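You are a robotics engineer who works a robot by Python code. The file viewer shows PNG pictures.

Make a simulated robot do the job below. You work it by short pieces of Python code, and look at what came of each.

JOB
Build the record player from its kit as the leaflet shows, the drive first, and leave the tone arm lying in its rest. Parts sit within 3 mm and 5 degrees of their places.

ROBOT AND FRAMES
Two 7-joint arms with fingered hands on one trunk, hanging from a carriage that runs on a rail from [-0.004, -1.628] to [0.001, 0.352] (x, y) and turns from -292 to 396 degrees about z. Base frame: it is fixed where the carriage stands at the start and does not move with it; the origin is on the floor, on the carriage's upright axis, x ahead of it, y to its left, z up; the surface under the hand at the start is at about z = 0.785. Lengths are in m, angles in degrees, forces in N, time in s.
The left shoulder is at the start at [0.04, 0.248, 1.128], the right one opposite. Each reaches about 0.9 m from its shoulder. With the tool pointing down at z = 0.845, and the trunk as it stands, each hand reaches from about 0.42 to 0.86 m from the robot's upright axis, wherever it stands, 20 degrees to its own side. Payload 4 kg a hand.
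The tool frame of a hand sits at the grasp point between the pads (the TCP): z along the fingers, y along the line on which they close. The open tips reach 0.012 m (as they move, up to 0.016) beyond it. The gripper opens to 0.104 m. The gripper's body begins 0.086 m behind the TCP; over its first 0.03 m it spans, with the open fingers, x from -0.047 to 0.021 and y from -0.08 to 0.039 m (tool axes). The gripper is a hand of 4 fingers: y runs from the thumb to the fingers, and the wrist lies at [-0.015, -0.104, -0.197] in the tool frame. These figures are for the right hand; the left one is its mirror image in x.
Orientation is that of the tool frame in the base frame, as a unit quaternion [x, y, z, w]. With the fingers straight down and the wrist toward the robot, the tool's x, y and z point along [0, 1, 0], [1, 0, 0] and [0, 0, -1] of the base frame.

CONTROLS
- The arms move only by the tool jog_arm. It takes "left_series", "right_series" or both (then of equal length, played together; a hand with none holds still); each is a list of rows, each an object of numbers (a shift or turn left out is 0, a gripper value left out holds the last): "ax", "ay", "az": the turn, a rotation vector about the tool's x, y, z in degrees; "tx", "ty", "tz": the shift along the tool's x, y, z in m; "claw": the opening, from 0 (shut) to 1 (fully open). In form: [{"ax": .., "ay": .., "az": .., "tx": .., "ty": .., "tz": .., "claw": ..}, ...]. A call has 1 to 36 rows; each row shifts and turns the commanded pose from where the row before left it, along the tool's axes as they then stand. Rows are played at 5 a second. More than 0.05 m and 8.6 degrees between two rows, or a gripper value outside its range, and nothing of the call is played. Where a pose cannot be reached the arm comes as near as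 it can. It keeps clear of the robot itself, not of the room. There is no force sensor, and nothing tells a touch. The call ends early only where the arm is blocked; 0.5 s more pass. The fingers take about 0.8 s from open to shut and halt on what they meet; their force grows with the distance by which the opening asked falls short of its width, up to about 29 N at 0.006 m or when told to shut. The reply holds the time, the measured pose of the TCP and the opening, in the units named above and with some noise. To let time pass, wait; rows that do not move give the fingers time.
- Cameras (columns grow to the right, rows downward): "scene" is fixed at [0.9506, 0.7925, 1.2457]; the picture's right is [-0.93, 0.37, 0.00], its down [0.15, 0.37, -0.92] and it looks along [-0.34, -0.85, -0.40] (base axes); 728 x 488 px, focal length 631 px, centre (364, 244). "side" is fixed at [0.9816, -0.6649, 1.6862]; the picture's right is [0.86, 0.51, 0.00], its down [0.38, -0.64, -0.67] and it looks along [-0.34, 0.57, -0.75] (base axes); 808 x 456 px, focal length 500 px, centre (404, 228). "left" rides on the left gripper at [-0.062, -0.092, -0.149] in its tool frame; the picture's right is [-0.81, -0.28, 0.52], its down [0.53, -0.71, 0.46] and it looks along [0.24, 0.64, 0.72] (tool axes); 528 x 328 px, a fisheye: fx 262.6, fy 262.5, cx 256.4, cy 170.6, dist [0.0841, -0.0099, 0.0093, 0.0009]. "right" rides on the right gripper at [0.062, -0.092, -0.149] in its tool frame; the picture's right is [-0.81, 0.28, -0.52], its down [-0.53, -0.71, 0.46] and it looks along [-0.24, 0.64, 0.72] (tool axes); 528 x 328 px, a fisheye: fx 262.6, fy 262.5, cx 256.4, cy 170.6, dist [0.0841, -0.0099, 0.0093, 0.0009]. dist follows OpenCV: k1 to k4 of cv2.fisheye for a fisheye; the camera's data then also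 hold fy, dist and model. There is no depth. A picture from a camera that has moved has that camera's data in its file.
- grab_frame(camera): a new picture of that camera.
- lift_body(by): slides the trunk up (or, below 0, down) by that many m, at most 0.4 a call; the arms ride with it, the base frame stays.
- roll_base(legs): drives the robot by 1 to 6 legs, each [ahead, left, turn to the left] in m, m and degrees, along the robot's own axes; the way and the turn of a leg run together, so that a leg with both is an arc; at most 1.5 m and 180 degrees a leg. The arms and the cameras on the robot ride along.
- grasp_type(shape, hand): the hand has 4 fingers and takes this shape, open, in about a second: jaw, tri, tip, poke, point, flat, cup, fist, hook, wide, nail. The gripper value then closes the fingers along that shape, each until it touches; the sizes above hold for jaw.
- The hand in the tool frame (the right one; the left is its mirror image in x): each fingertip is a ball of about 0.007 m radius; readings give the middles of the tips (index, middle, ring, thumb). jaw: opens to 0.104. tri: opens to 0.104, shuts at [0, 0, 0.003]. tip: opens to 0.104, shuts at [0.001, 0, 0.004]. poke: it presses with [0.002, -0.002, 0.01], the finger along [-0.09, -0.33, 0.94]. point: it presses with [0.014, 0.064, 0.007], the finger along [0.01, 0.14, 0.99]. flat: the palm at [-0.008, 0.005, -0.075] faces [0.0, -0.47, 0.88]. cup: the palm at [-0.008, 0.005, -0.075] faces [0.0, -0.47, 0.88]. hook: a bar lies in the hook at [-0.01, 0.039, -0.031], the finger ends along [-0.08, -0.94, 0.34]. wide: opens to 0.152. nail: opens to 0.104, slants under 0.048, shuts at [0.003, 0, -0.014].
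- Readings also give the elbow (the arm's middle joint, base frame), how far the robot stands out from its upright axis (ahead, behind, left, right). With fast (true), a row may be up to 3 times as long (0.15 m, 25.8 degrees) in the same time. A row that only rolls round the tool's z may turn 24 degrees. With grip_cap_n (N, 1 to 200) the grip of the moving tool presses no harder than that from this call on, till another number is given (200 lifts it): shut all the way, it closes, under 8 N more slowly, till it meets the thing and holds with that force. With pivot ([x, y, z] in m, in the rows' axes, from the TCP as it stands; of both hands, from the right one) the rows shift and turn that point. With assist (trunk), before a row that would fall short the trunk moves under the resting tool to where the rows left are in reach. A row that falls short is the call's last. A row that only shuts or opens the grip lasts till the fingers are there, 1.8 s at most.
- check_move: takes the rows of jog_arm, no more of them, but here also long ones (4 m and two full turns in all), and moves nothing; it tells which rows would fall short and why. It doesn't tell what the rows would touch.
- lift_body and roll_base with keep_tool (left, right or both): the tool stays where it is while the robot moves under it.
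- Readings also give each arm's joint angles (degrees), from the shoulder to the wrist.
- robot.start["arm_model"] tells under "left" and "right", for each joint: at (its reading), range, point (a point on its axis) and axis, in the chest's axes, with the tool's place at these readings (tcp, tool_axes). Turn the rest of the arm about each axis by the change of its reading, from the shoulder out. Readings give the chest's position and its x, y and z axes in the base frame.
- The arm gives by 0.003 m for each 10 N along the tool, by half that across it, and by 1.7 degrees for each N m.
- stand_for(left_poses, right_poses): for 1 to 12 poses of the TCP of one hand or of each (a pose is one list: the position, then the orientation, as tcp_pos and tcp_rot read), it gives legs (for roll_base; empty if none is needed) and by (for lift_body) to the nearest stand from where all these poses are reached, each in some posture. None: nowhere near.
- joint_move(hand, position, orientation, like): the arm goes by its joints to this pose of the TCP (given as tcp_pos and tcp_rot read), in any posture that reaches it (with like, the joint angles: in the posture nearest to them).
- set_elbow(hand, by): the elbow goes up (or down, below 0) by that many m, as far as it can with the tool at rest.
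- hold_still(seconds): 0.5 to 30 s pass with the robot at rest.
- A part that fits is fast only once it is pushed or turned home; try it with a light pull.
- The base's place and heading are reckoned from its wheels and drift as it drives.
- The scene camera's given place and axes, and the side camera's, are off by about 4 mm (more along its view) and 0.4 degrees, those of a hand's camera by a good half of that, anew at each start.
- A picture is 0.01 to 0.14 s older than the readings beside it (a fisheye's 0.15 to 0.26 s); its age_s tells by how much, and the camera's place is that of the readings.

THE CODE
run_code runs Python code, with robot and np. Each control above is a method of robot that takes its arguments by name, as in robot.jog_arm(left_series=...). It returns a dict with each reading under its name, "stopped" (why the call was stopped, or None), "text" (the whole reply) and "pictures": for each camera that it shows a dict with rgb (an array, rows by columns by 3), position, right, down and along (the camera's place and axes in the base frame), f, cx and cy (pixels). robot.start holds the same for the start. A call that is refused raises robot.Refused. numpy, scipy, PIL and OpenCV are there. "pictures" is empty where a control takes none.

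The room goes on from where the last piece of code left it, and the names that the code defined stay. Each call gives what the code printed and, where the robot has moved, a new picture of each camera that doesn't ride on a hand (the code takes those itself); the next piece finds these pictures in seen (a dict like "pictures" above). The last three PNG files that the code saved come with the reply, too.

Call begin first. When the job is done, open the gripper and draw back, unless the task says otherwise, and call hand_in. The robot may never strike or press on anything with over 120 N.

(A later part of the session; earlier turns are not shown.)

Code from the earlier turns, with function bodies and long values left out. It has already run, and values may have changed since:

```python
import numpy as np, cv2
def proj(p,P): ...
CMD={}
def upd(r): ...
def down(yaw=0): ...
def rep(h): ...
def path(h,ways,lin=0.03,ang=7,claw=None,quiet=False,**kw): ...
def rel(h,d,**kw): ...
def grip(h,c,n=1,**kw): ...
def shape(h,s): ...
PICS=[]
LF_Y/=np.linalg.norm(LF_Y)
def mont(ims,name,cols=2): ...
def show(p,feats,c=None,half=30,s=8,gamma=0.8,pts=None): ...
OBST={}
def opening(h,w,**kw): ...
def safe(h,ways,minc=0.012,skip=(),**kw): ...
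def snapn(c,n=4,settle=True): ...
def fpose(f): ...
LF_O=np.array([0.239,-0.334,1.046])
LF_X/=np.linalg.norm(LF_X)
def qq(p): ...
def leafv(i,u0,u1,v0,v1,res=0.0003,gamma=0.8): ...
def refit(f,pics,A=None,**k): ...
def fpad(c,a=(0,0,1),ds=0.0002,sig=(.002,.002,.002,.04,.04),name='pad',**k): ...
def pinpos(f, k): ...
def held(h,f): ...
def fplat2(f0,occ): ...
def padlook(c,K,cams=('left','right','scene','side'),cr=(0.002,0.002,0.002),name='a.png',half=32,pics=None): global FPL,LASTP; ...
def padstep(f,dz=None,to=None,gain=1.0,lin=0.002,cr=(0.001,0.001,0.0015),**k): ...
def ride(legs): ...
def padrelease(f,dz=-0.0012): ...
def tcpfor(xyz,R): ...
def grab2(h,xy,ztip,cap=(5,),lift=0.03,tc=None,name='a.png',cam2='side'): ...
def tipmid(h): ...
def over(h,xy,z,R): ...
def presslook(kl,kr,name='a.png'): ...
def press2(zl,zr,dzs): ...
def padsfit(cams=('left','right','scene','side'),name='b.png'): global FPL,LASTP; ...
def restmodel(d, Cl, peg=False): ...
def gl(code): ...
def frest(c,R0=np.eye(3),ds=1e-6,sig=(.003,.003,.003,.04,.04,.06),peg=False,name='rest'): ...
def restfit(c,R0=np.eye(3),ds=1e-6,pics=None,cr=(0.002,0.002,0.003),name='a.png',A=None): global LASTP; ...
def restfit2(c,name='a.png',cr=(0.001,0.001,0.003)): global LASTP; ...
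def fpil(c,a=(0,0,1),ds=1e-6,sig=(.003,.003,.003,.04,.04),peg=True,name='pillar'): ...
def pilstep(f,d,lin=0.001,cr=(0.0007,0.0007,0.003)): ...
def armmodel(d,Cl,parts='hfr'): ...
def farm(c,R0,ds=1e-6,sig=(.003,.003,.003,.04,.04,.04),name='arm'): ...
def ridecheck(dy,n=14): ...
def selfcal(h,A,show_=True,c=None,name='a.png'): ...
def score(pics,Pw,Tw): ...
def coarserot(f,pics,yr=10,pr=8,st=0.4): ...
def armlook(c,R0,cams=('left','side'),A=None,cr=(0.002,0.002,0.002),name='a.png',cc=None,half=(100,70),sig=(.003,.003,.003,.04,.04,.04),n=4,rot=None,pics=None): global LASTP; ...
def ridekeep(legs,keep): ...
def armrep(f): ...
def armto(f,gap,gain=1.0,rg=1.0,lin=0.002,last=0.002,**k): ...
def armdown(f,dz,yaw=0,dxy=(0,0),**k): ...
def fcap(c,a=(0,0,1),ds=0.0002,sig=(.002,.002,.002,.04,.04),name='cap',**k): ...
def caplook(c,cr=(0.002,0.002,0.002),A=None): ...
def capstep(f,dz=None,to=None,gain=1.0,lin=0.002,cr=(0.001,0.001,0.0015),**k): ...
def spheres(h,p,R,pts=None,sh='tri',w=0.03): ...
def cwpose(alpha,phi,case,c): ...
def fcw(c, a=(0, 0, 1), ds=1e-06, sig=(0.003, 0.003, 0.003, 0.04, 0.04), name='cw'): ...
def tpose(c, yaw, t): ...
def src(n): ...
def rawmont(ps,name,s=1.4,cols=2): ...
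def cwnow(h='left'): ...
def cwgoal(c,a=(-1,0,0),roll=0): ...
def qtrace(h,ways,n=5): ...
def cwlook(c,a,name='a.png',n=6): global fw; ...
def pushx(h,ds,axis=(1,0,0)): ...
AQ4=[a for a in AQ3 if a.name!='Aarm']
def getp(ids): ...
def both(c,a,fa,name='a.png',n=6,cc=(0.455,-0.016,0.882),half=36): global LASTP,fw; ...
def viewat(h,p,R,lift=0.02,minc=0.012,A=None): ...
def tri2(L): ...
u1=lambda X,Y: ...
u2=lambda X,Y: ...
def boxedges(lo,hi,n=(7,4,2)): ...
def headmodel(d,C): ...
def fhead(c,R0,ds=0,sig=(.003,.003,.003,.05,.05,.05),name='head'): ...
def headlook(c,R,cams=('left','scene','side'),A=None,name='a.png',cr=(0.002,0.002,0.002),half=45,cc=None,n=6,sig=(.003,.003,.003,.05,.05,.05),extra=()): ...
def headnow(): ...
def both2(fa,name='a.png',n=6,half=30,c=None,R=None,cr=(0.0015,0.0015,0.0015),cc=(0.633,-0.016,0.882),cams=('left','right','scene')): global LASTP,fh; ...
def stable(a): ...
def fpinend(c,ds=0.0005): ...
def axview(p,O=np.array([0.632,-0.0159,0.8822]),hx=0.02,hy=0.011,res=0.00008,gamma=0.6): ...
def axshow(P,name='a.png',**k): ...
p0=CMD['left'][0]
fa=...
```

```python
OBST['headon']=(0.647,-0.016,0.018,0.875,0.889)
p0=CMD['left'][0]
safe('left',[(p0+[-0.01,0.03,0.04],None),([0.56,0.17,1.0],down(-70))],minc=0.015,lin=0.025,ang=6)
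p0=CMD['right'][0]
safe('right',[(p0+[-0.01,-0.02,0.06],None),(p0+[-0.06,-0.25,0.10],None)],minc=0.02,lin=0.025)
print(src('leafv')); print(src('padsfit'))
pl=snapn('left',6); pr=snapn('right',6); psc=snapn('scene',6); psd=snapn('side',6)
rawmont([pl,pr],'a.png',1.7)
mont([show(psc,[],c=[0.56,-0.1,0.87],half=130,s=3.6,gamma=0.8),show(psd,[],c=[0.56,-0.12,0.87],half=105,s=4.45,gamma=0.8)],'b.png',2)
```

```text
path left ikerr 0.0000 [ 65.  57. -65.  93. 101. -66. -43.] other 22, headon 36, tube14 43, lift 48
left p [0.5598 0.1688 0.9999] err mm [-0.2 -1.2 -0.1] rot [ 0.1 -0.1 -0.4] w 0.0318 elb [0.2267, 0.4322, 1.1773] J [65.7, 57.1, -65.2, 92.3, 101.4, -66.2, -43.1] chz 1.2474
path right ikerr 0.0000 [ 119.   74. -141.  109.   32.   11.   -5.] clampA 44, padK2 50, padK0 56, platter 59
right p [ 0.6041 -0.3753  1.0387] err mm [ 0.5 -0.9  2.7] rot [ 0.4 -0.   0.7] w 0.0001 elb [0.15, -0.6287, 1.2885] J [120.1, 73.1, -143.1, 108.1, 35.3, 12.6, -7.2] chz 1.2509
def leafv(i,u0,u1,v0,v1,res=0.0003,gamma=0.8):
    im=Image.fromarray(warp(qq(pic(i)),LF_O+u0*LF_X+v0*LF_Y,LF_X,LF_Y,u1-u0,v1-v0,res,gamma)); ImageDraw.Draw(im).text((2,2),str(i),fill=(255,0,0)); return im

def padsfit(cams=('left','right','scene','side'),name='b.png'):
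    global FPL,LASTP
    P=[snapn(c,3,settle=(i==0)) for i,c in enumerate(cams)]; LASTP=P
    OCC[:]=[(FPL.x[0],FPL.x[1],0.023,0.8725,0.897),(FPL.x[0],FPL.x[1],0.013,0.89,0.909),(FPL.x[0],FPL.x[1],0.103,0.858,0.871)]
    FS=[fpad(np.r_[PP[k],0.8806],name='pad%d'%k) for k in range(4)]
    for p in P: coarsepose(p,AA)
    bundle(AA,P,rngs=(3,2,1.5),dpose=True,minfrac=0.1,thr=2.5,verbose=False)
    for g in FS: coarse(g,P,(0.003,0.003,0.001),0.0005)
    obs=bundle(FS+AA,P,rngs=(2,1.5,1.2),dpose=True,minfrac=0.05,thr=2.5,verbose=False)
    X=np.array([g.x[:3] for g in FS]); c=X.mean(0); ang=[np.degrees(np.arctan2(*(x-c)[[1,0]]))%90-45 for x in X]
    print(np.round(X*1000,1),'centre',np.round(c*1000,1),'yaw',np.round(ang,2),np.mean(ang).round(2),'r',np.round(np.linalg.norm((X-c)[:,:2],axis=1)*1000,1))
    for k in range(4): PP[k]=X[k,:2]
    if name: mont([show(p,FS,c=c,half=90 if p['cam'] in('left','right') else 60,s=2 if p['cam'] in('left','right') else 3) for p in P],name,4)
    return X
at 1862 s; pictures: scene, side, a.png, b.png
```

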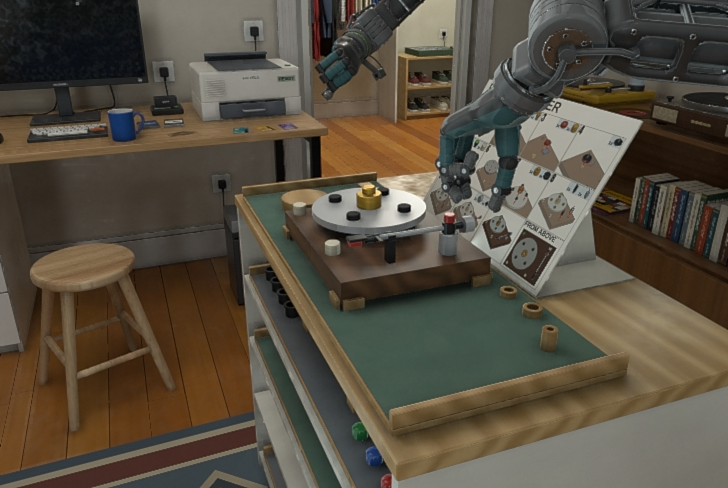

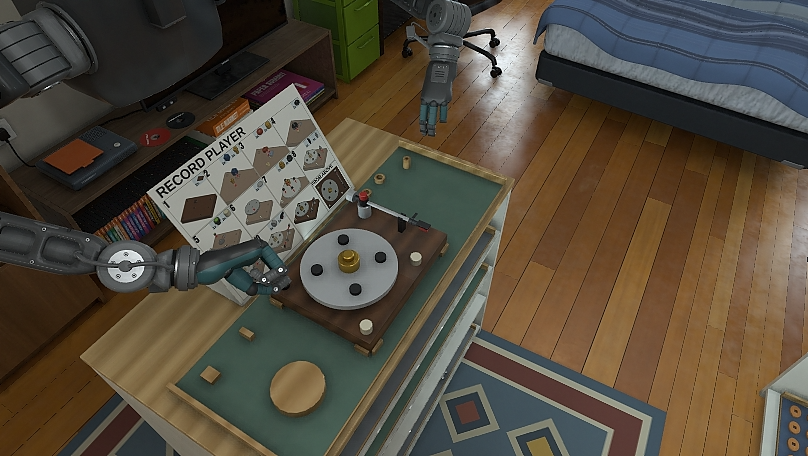

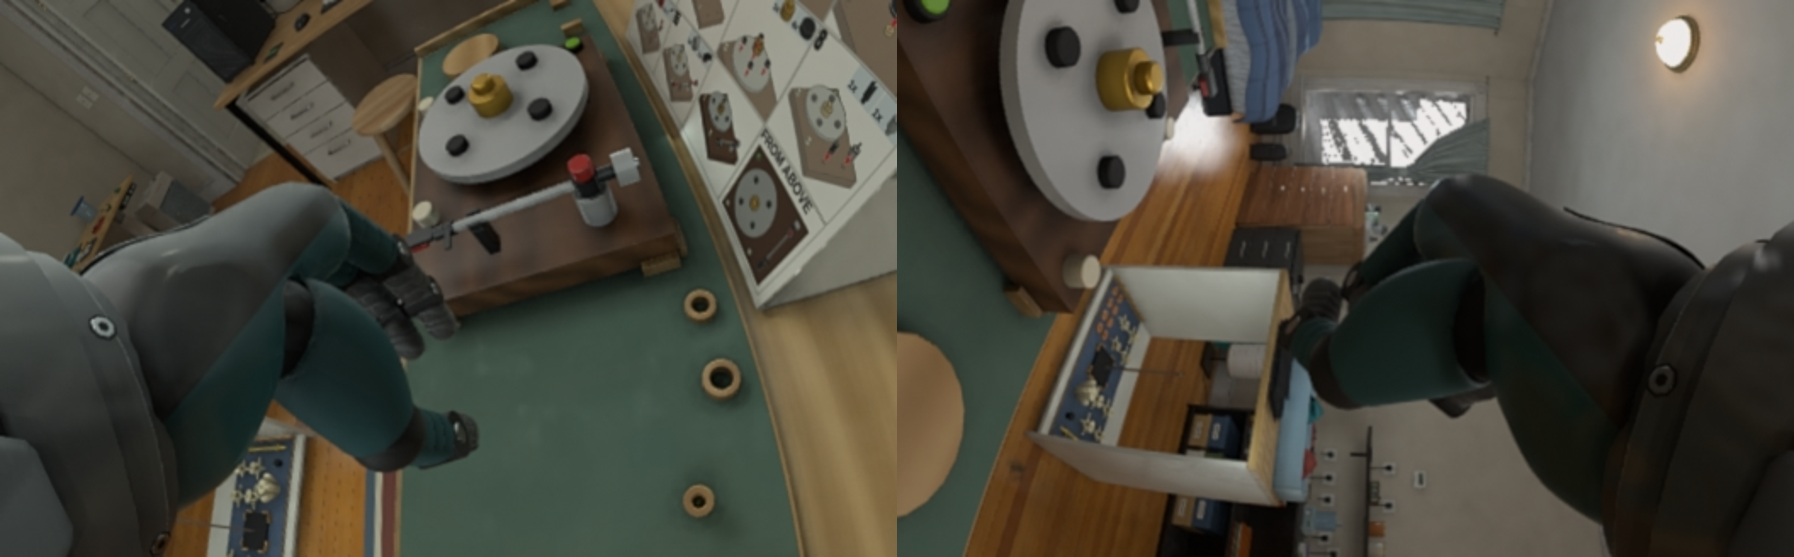

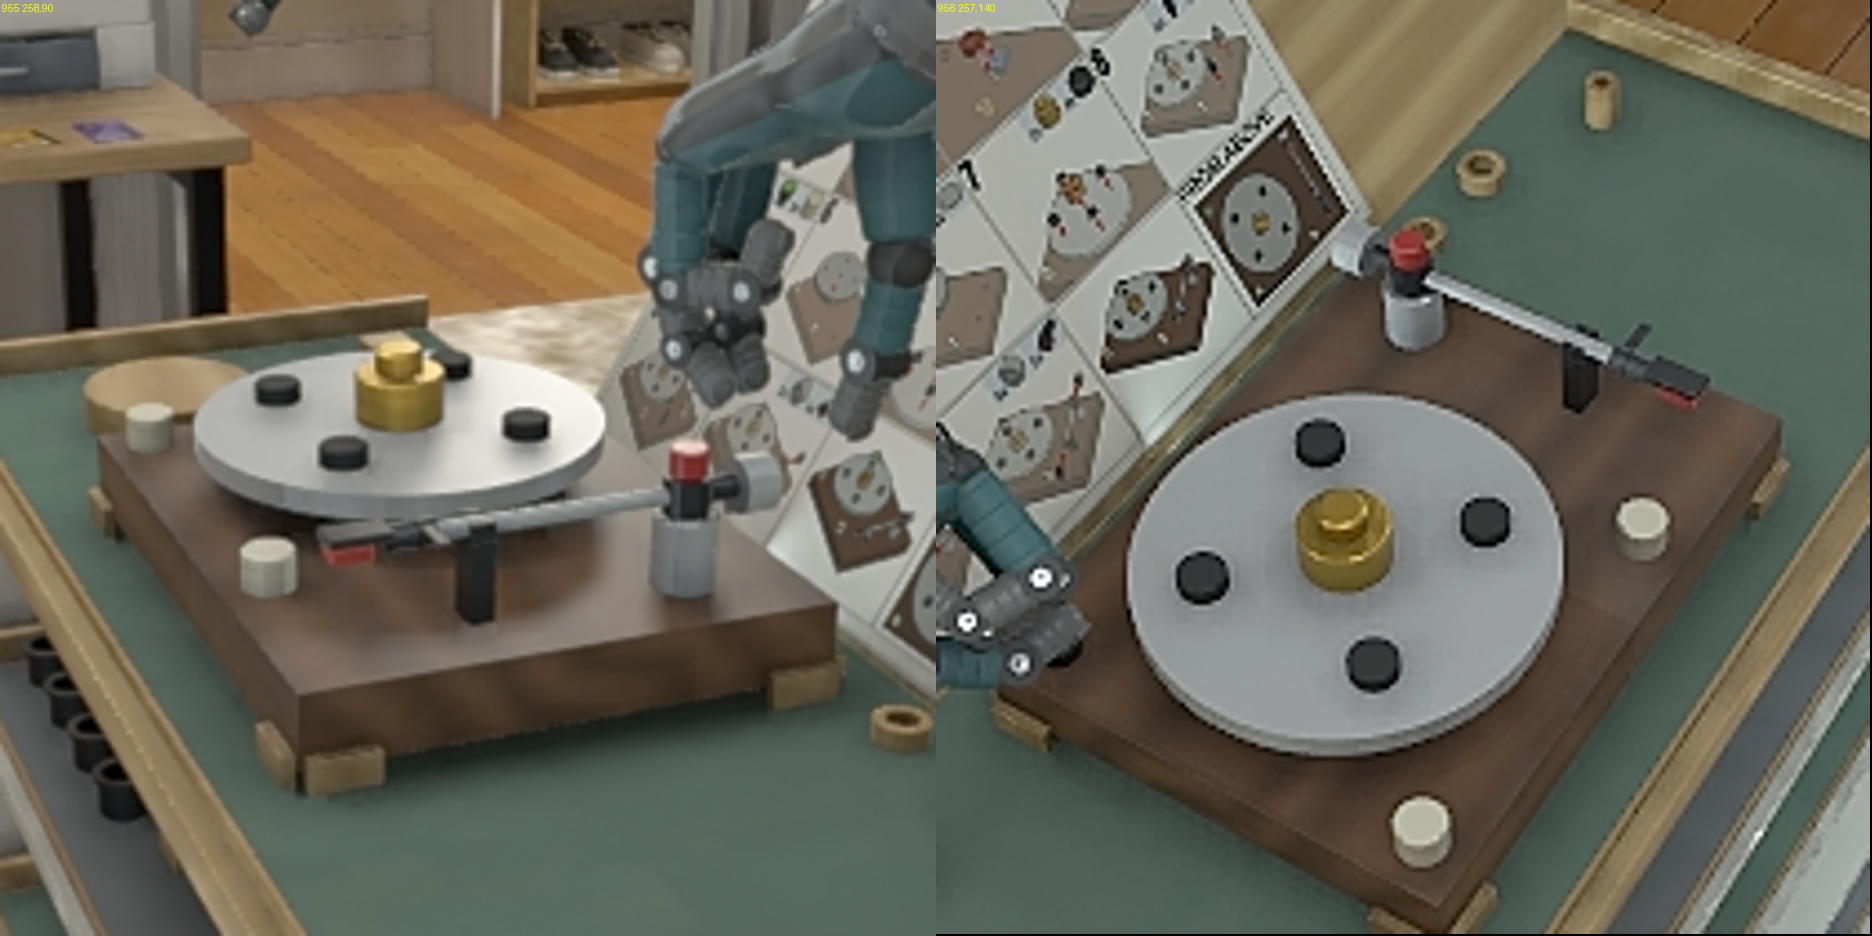

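```python
X=padsfit(name=None)
fa=armlook(*fpose(fa),A=AQ4,pics=LASTP,name=None,cr=(0.001,0.001,0.001))
def bestleaf(u0,u1,v0,v1,k=3):
    C=np.array([LF_O+u*LF_X+v*LF_Y for u,v in((u0,v0),(u1,v0),(u1,v1),(u0,v1))]); out=[]
    for p in PICS:
        if p['cam'] not in('left','right'): continue
        try: q=qq(p)
        except Exception: continue
        if (((C-q['position'])@q['along'])<0.02).any(): continue
        uv=proj(q,C)
        if (uv[:,0]<0).any() or (uv[:,0]>527).any() or (uv[:,1]<0).any() or (uv[:,1]>327).any(): continue
        a=0.5*abs(np.dot(uv[:,0],np.roll(uv[:,1],1))-np.dot(uv[:,1],np.roll(uv[:,0],1))); out.append((a,p['id']))
    return sorted(out)[::-1][:k]
print(LF_O,LF_X,LF_Y)
b1=bestleaf(0.31,0.42,0.2,0.3,4); b2=bestleaf(0.105,0.21,0.2,0.3,4); print(b1,b2)
mont([leafv(i,0.31,0.42,0.2,0.3,res=0.00024) for a,i in b1]+[leafv(i,0.105,0.215,0.2,0.3,res=0.00024) for a,i in b2],'a.png',4)
```

```text
[[ 611.  -131.8  879.4]
 [ 517.7 -132.   881.1]
 [ 517.9 -225.3  881.8]
 [ 611.3 -224.9  880.1]] centre [ 564.5 -178.5  880.6] yaw [0.14 0.19 0.19 0.3 ] 0.2 r [65.9 66.  66.  65.9]
arm [493.78 -15.72 881.97] yaw -0.14 pitch(up) 0.16 roll 2.27 [157, 59, 150, 151] [('left', [0.4, -0.4, -1.2]), ('right', [-1.7, -0.3, 2.6])]
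[ 0.239 -0.334  1.046] [0.004 1.    0.   ] [ 0.4997  0.     -0.8662]
[(np.float64(12488.503294197522), 900), (np.float64(11189.017440729775), 880), (np.float64(11079.465363277224), 16), (np.float64(10174.954035927774), 876)] [(np.float64(14364.748432533146), 112), (np.float64(14165.887088184027), 106), (np.float64(13968.091788233898), 116), (np.float64(12926.674467390272), 103)]
at 1863 s; pictures: scene, side, a.png
```

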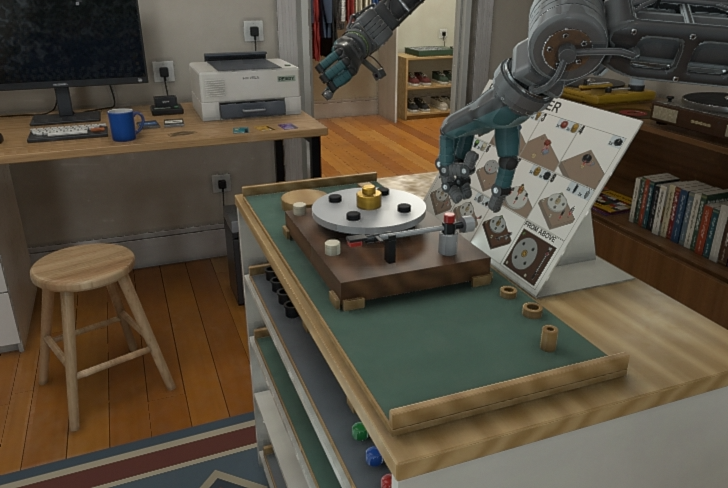

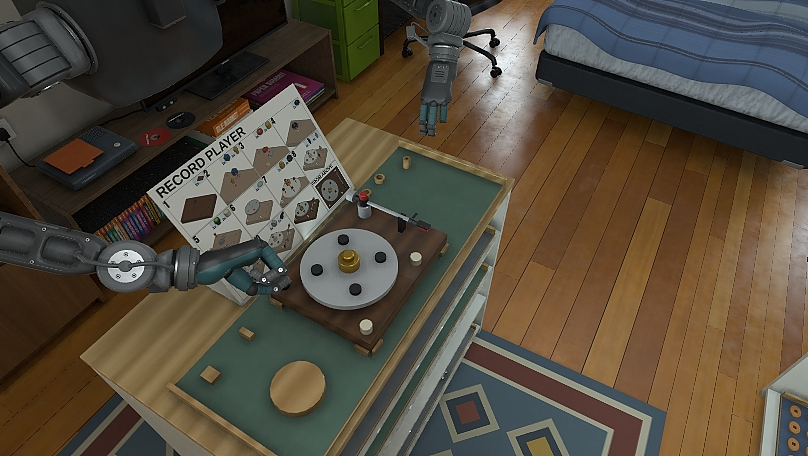

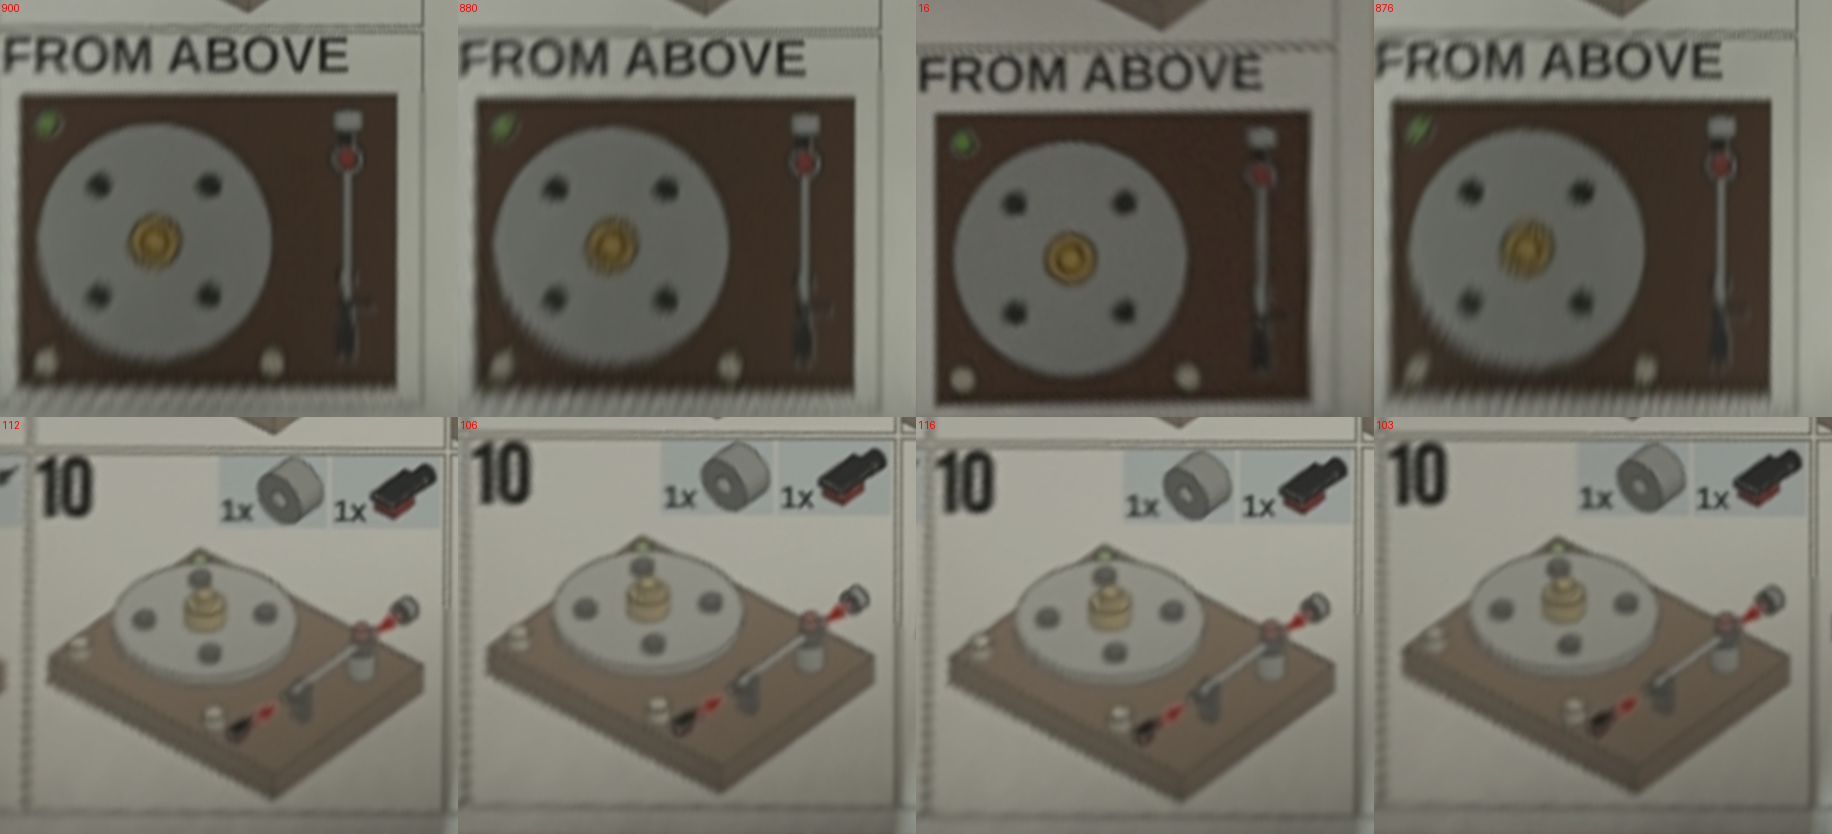

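```python
p0=CMD['left'][0]
safe('left',[(p0+[0.0,0.08,0.06],None)],minc=0.03,lin=0.025)
p0=CMD['right'][0]
safe('right',[(p0+[0.0,-0.06,0.03],None)],minc=0.03,lin=0.025)
shape('left','jaw'); shape('right','jaw')
grip('left',1,n=4,grip_cap_n=200); grip('right',1,n=4,grip_cap_n=200)
upd(robot.hold_still(seconds=8))
P=[snapn(c,6) for c in('left','scene','side')]
fa=armlook(*fpose(fa),A=AQ4,pics=P,name=None,cr=(0.001,0.001,0.001))
fh=fhead([0.6225,-0.0158,0.882],np.eye(3),sig=(.003,.003,.003,.03,.03,.03)); fw=fcw([0.4605,-0.016,0.882],[-1,0,0],sig=(.003,.003,.003,.02,.02))
refit([fh,fw],P,A=AQ4,name=None)
mont([show(P[1],[],c=[0.56,-0.1,0.87],half=130,s=3.6,gamma=0.8),show(P[2],[],c=[0.56,-0.12,0.87],half=105,s=4.45,gamma=0.8)],'b.png',2)
rep('left'); rep('right')
```

```text
path left ikerr 0.0000 [ 69.  63. -61.  87. 108. -75. -50.] tube 190, lift 190, tube9 196, tube10 196
left p [0.5602 0.2498 1.0605] err mm [ 0.2 -0.2  0.5] rot [ 0.1  0.  -0.5] w 0.0318 elb [0.2055, 0.4475, 1.202] J [68.4, 62.5, -59.9, 87.2, 107.6, -76.0, -50.6] chz 1.2509
path right ikerr 0.0000 [ 127.   80. -144.  104.   -0.   19.   27.] platter 184, leaf 188, padK3 201, padK2 204
right p [ 0.6029 -0.4333  1.0685] err mm [-0.7  1.1  2.5] rot [ 0.4 -0.   0.7] w 0.0001 elb [0.116, -0.6417, 1.2758] J [130.7, 79.5, -147.8, 103.9, 1.4, 20.3, 25.9] chz 1.2469
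left jaw 0.0967 [[-0.0058, 0.0579, 0.0032], [0.0111, 0.0576, 0.0041], [0.0284, 0.0537, 0.0019], [-0.0007, -0.0588, 0.0022]] None
right jaw 0.0978 [[0.0065, 0.0546, 0.004], [-0.0105, 0.0551, 0.0046], [-0.0266, 0.0501, 0.0022], [0.0041, -0.0525, 0.0044]] None
left width 0.0967 tips [[-0.0056, 0.0567, 0.0027], [0.0108, 0.0595, 0.0042], [0.0284, 0.0598, -0.0002], [-0.0002, -0.0593, 0.0006]] None
right width 0.0973 tips [[0.0055, 0.0581, 0.0032], [-0.0109, 0.0593, 0.0039], [-0.0275, 0.0595, 0.0015], [-0.0001, -0.0587, 0.0009]] None
arm [493.81 -15.62 881.91] yaw -0.34 pitch(up) 0.19 roll 3.73 [168, 156, 153] [('left', [-0.4, 0.4, -1.3])]
head [622.75 -16.03 882.52] rot [-0.18  0.97  0.18] n [79, 74, 67]
cw [462.06 -15.95 882.24] axis [-1.     -0.0067  0.0059] dims [13.1  15.3   3.76] n [61, 56, 50]
dpose [('left', [-0.4, 0.1, -1.0, 5.1, 0.5, -5.1])]
left p [0.5594 0.2498 1.0608] err mm [-0.6 -0.2  0.8] rot [ 0.2  0.  -0.5] w 0.0967 elb [0.2039, 0.4516, 1.2062] J [70.7, 62.9, -62.5, 87.2, 108.6, -75.6, -50.6] chz 1.2469
right p [ 0.6026 -0.4338  1.0686] err mm [-1.   0.6  2.6] rot [ 0.4 -0.   0.7] w 0.0973 elb [0.116, -0.6417, 1.2758] J [130.7, 79.6, -147.8, 103.9, 1.2, 20.2, 26.0] chz 1.2469
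at 1878 s; pictures: scene, side, b.png
```

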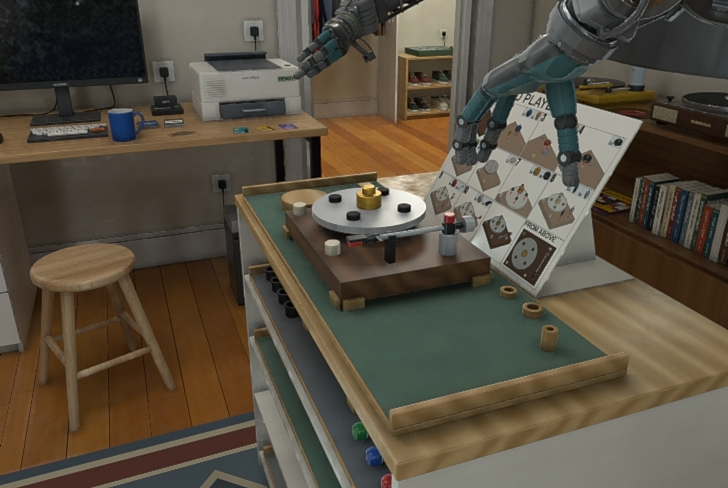

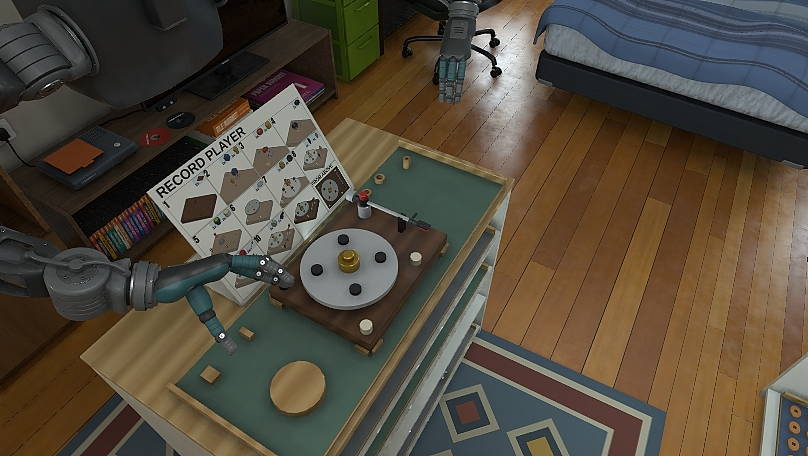

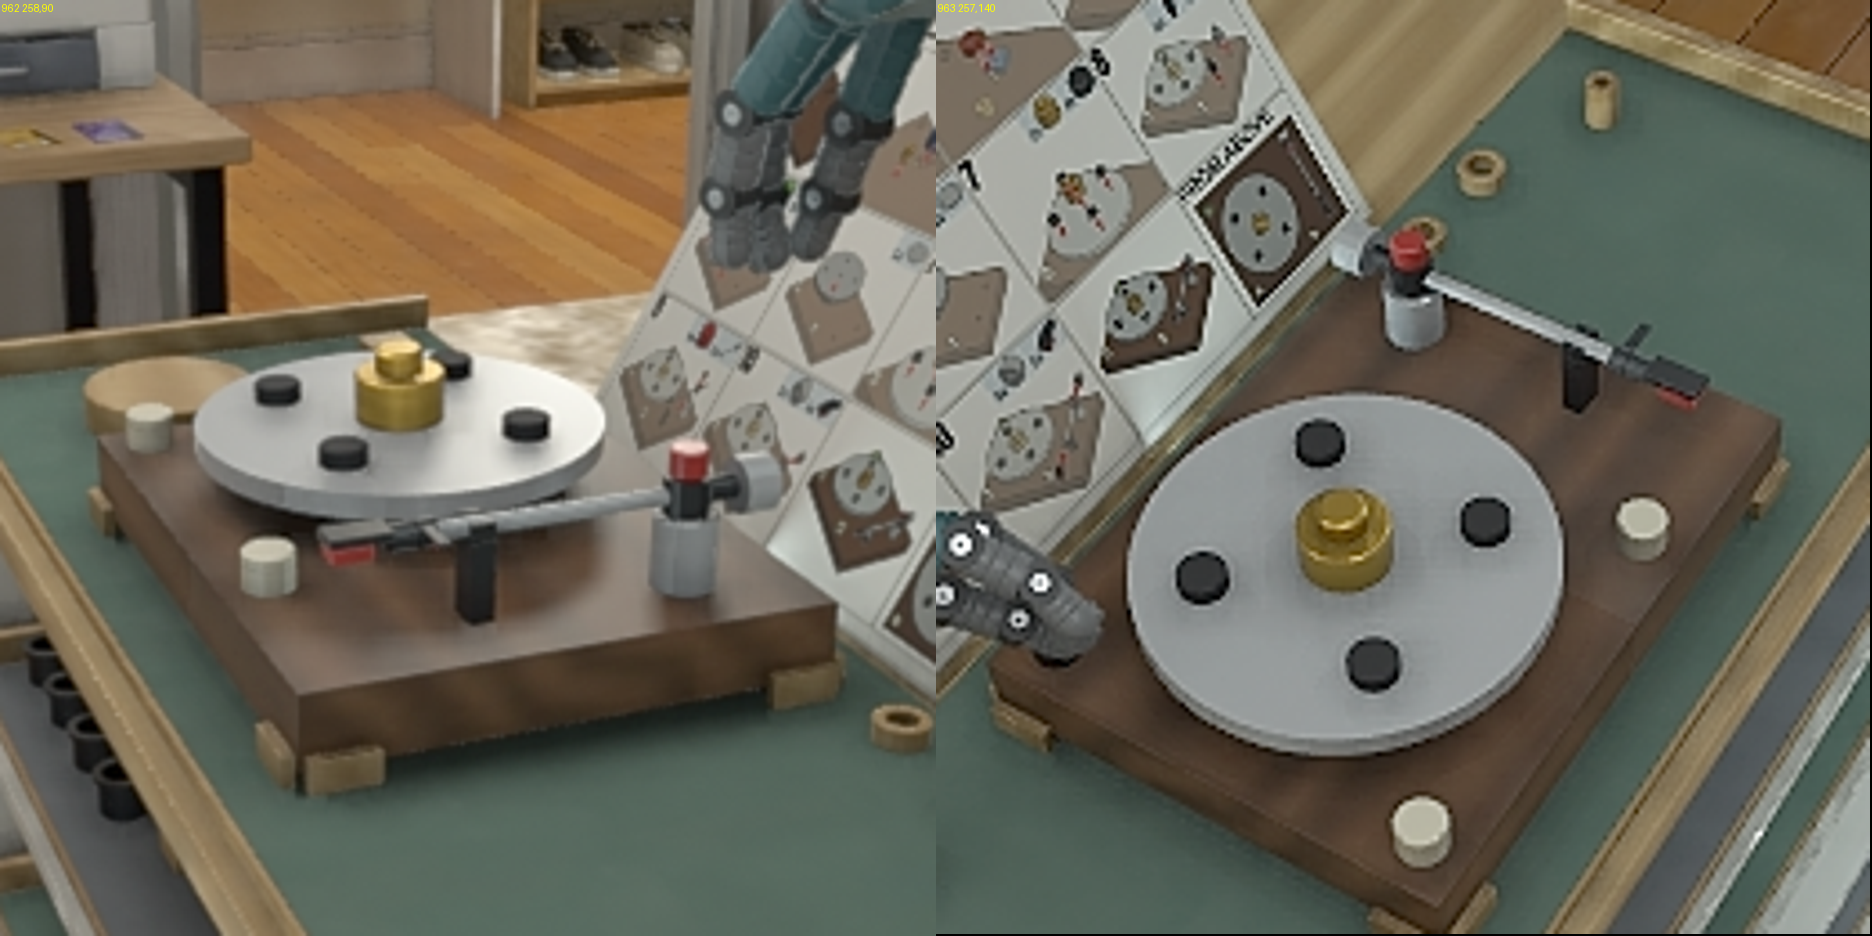

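Request:
hand_in()

```text
Handed in.
```

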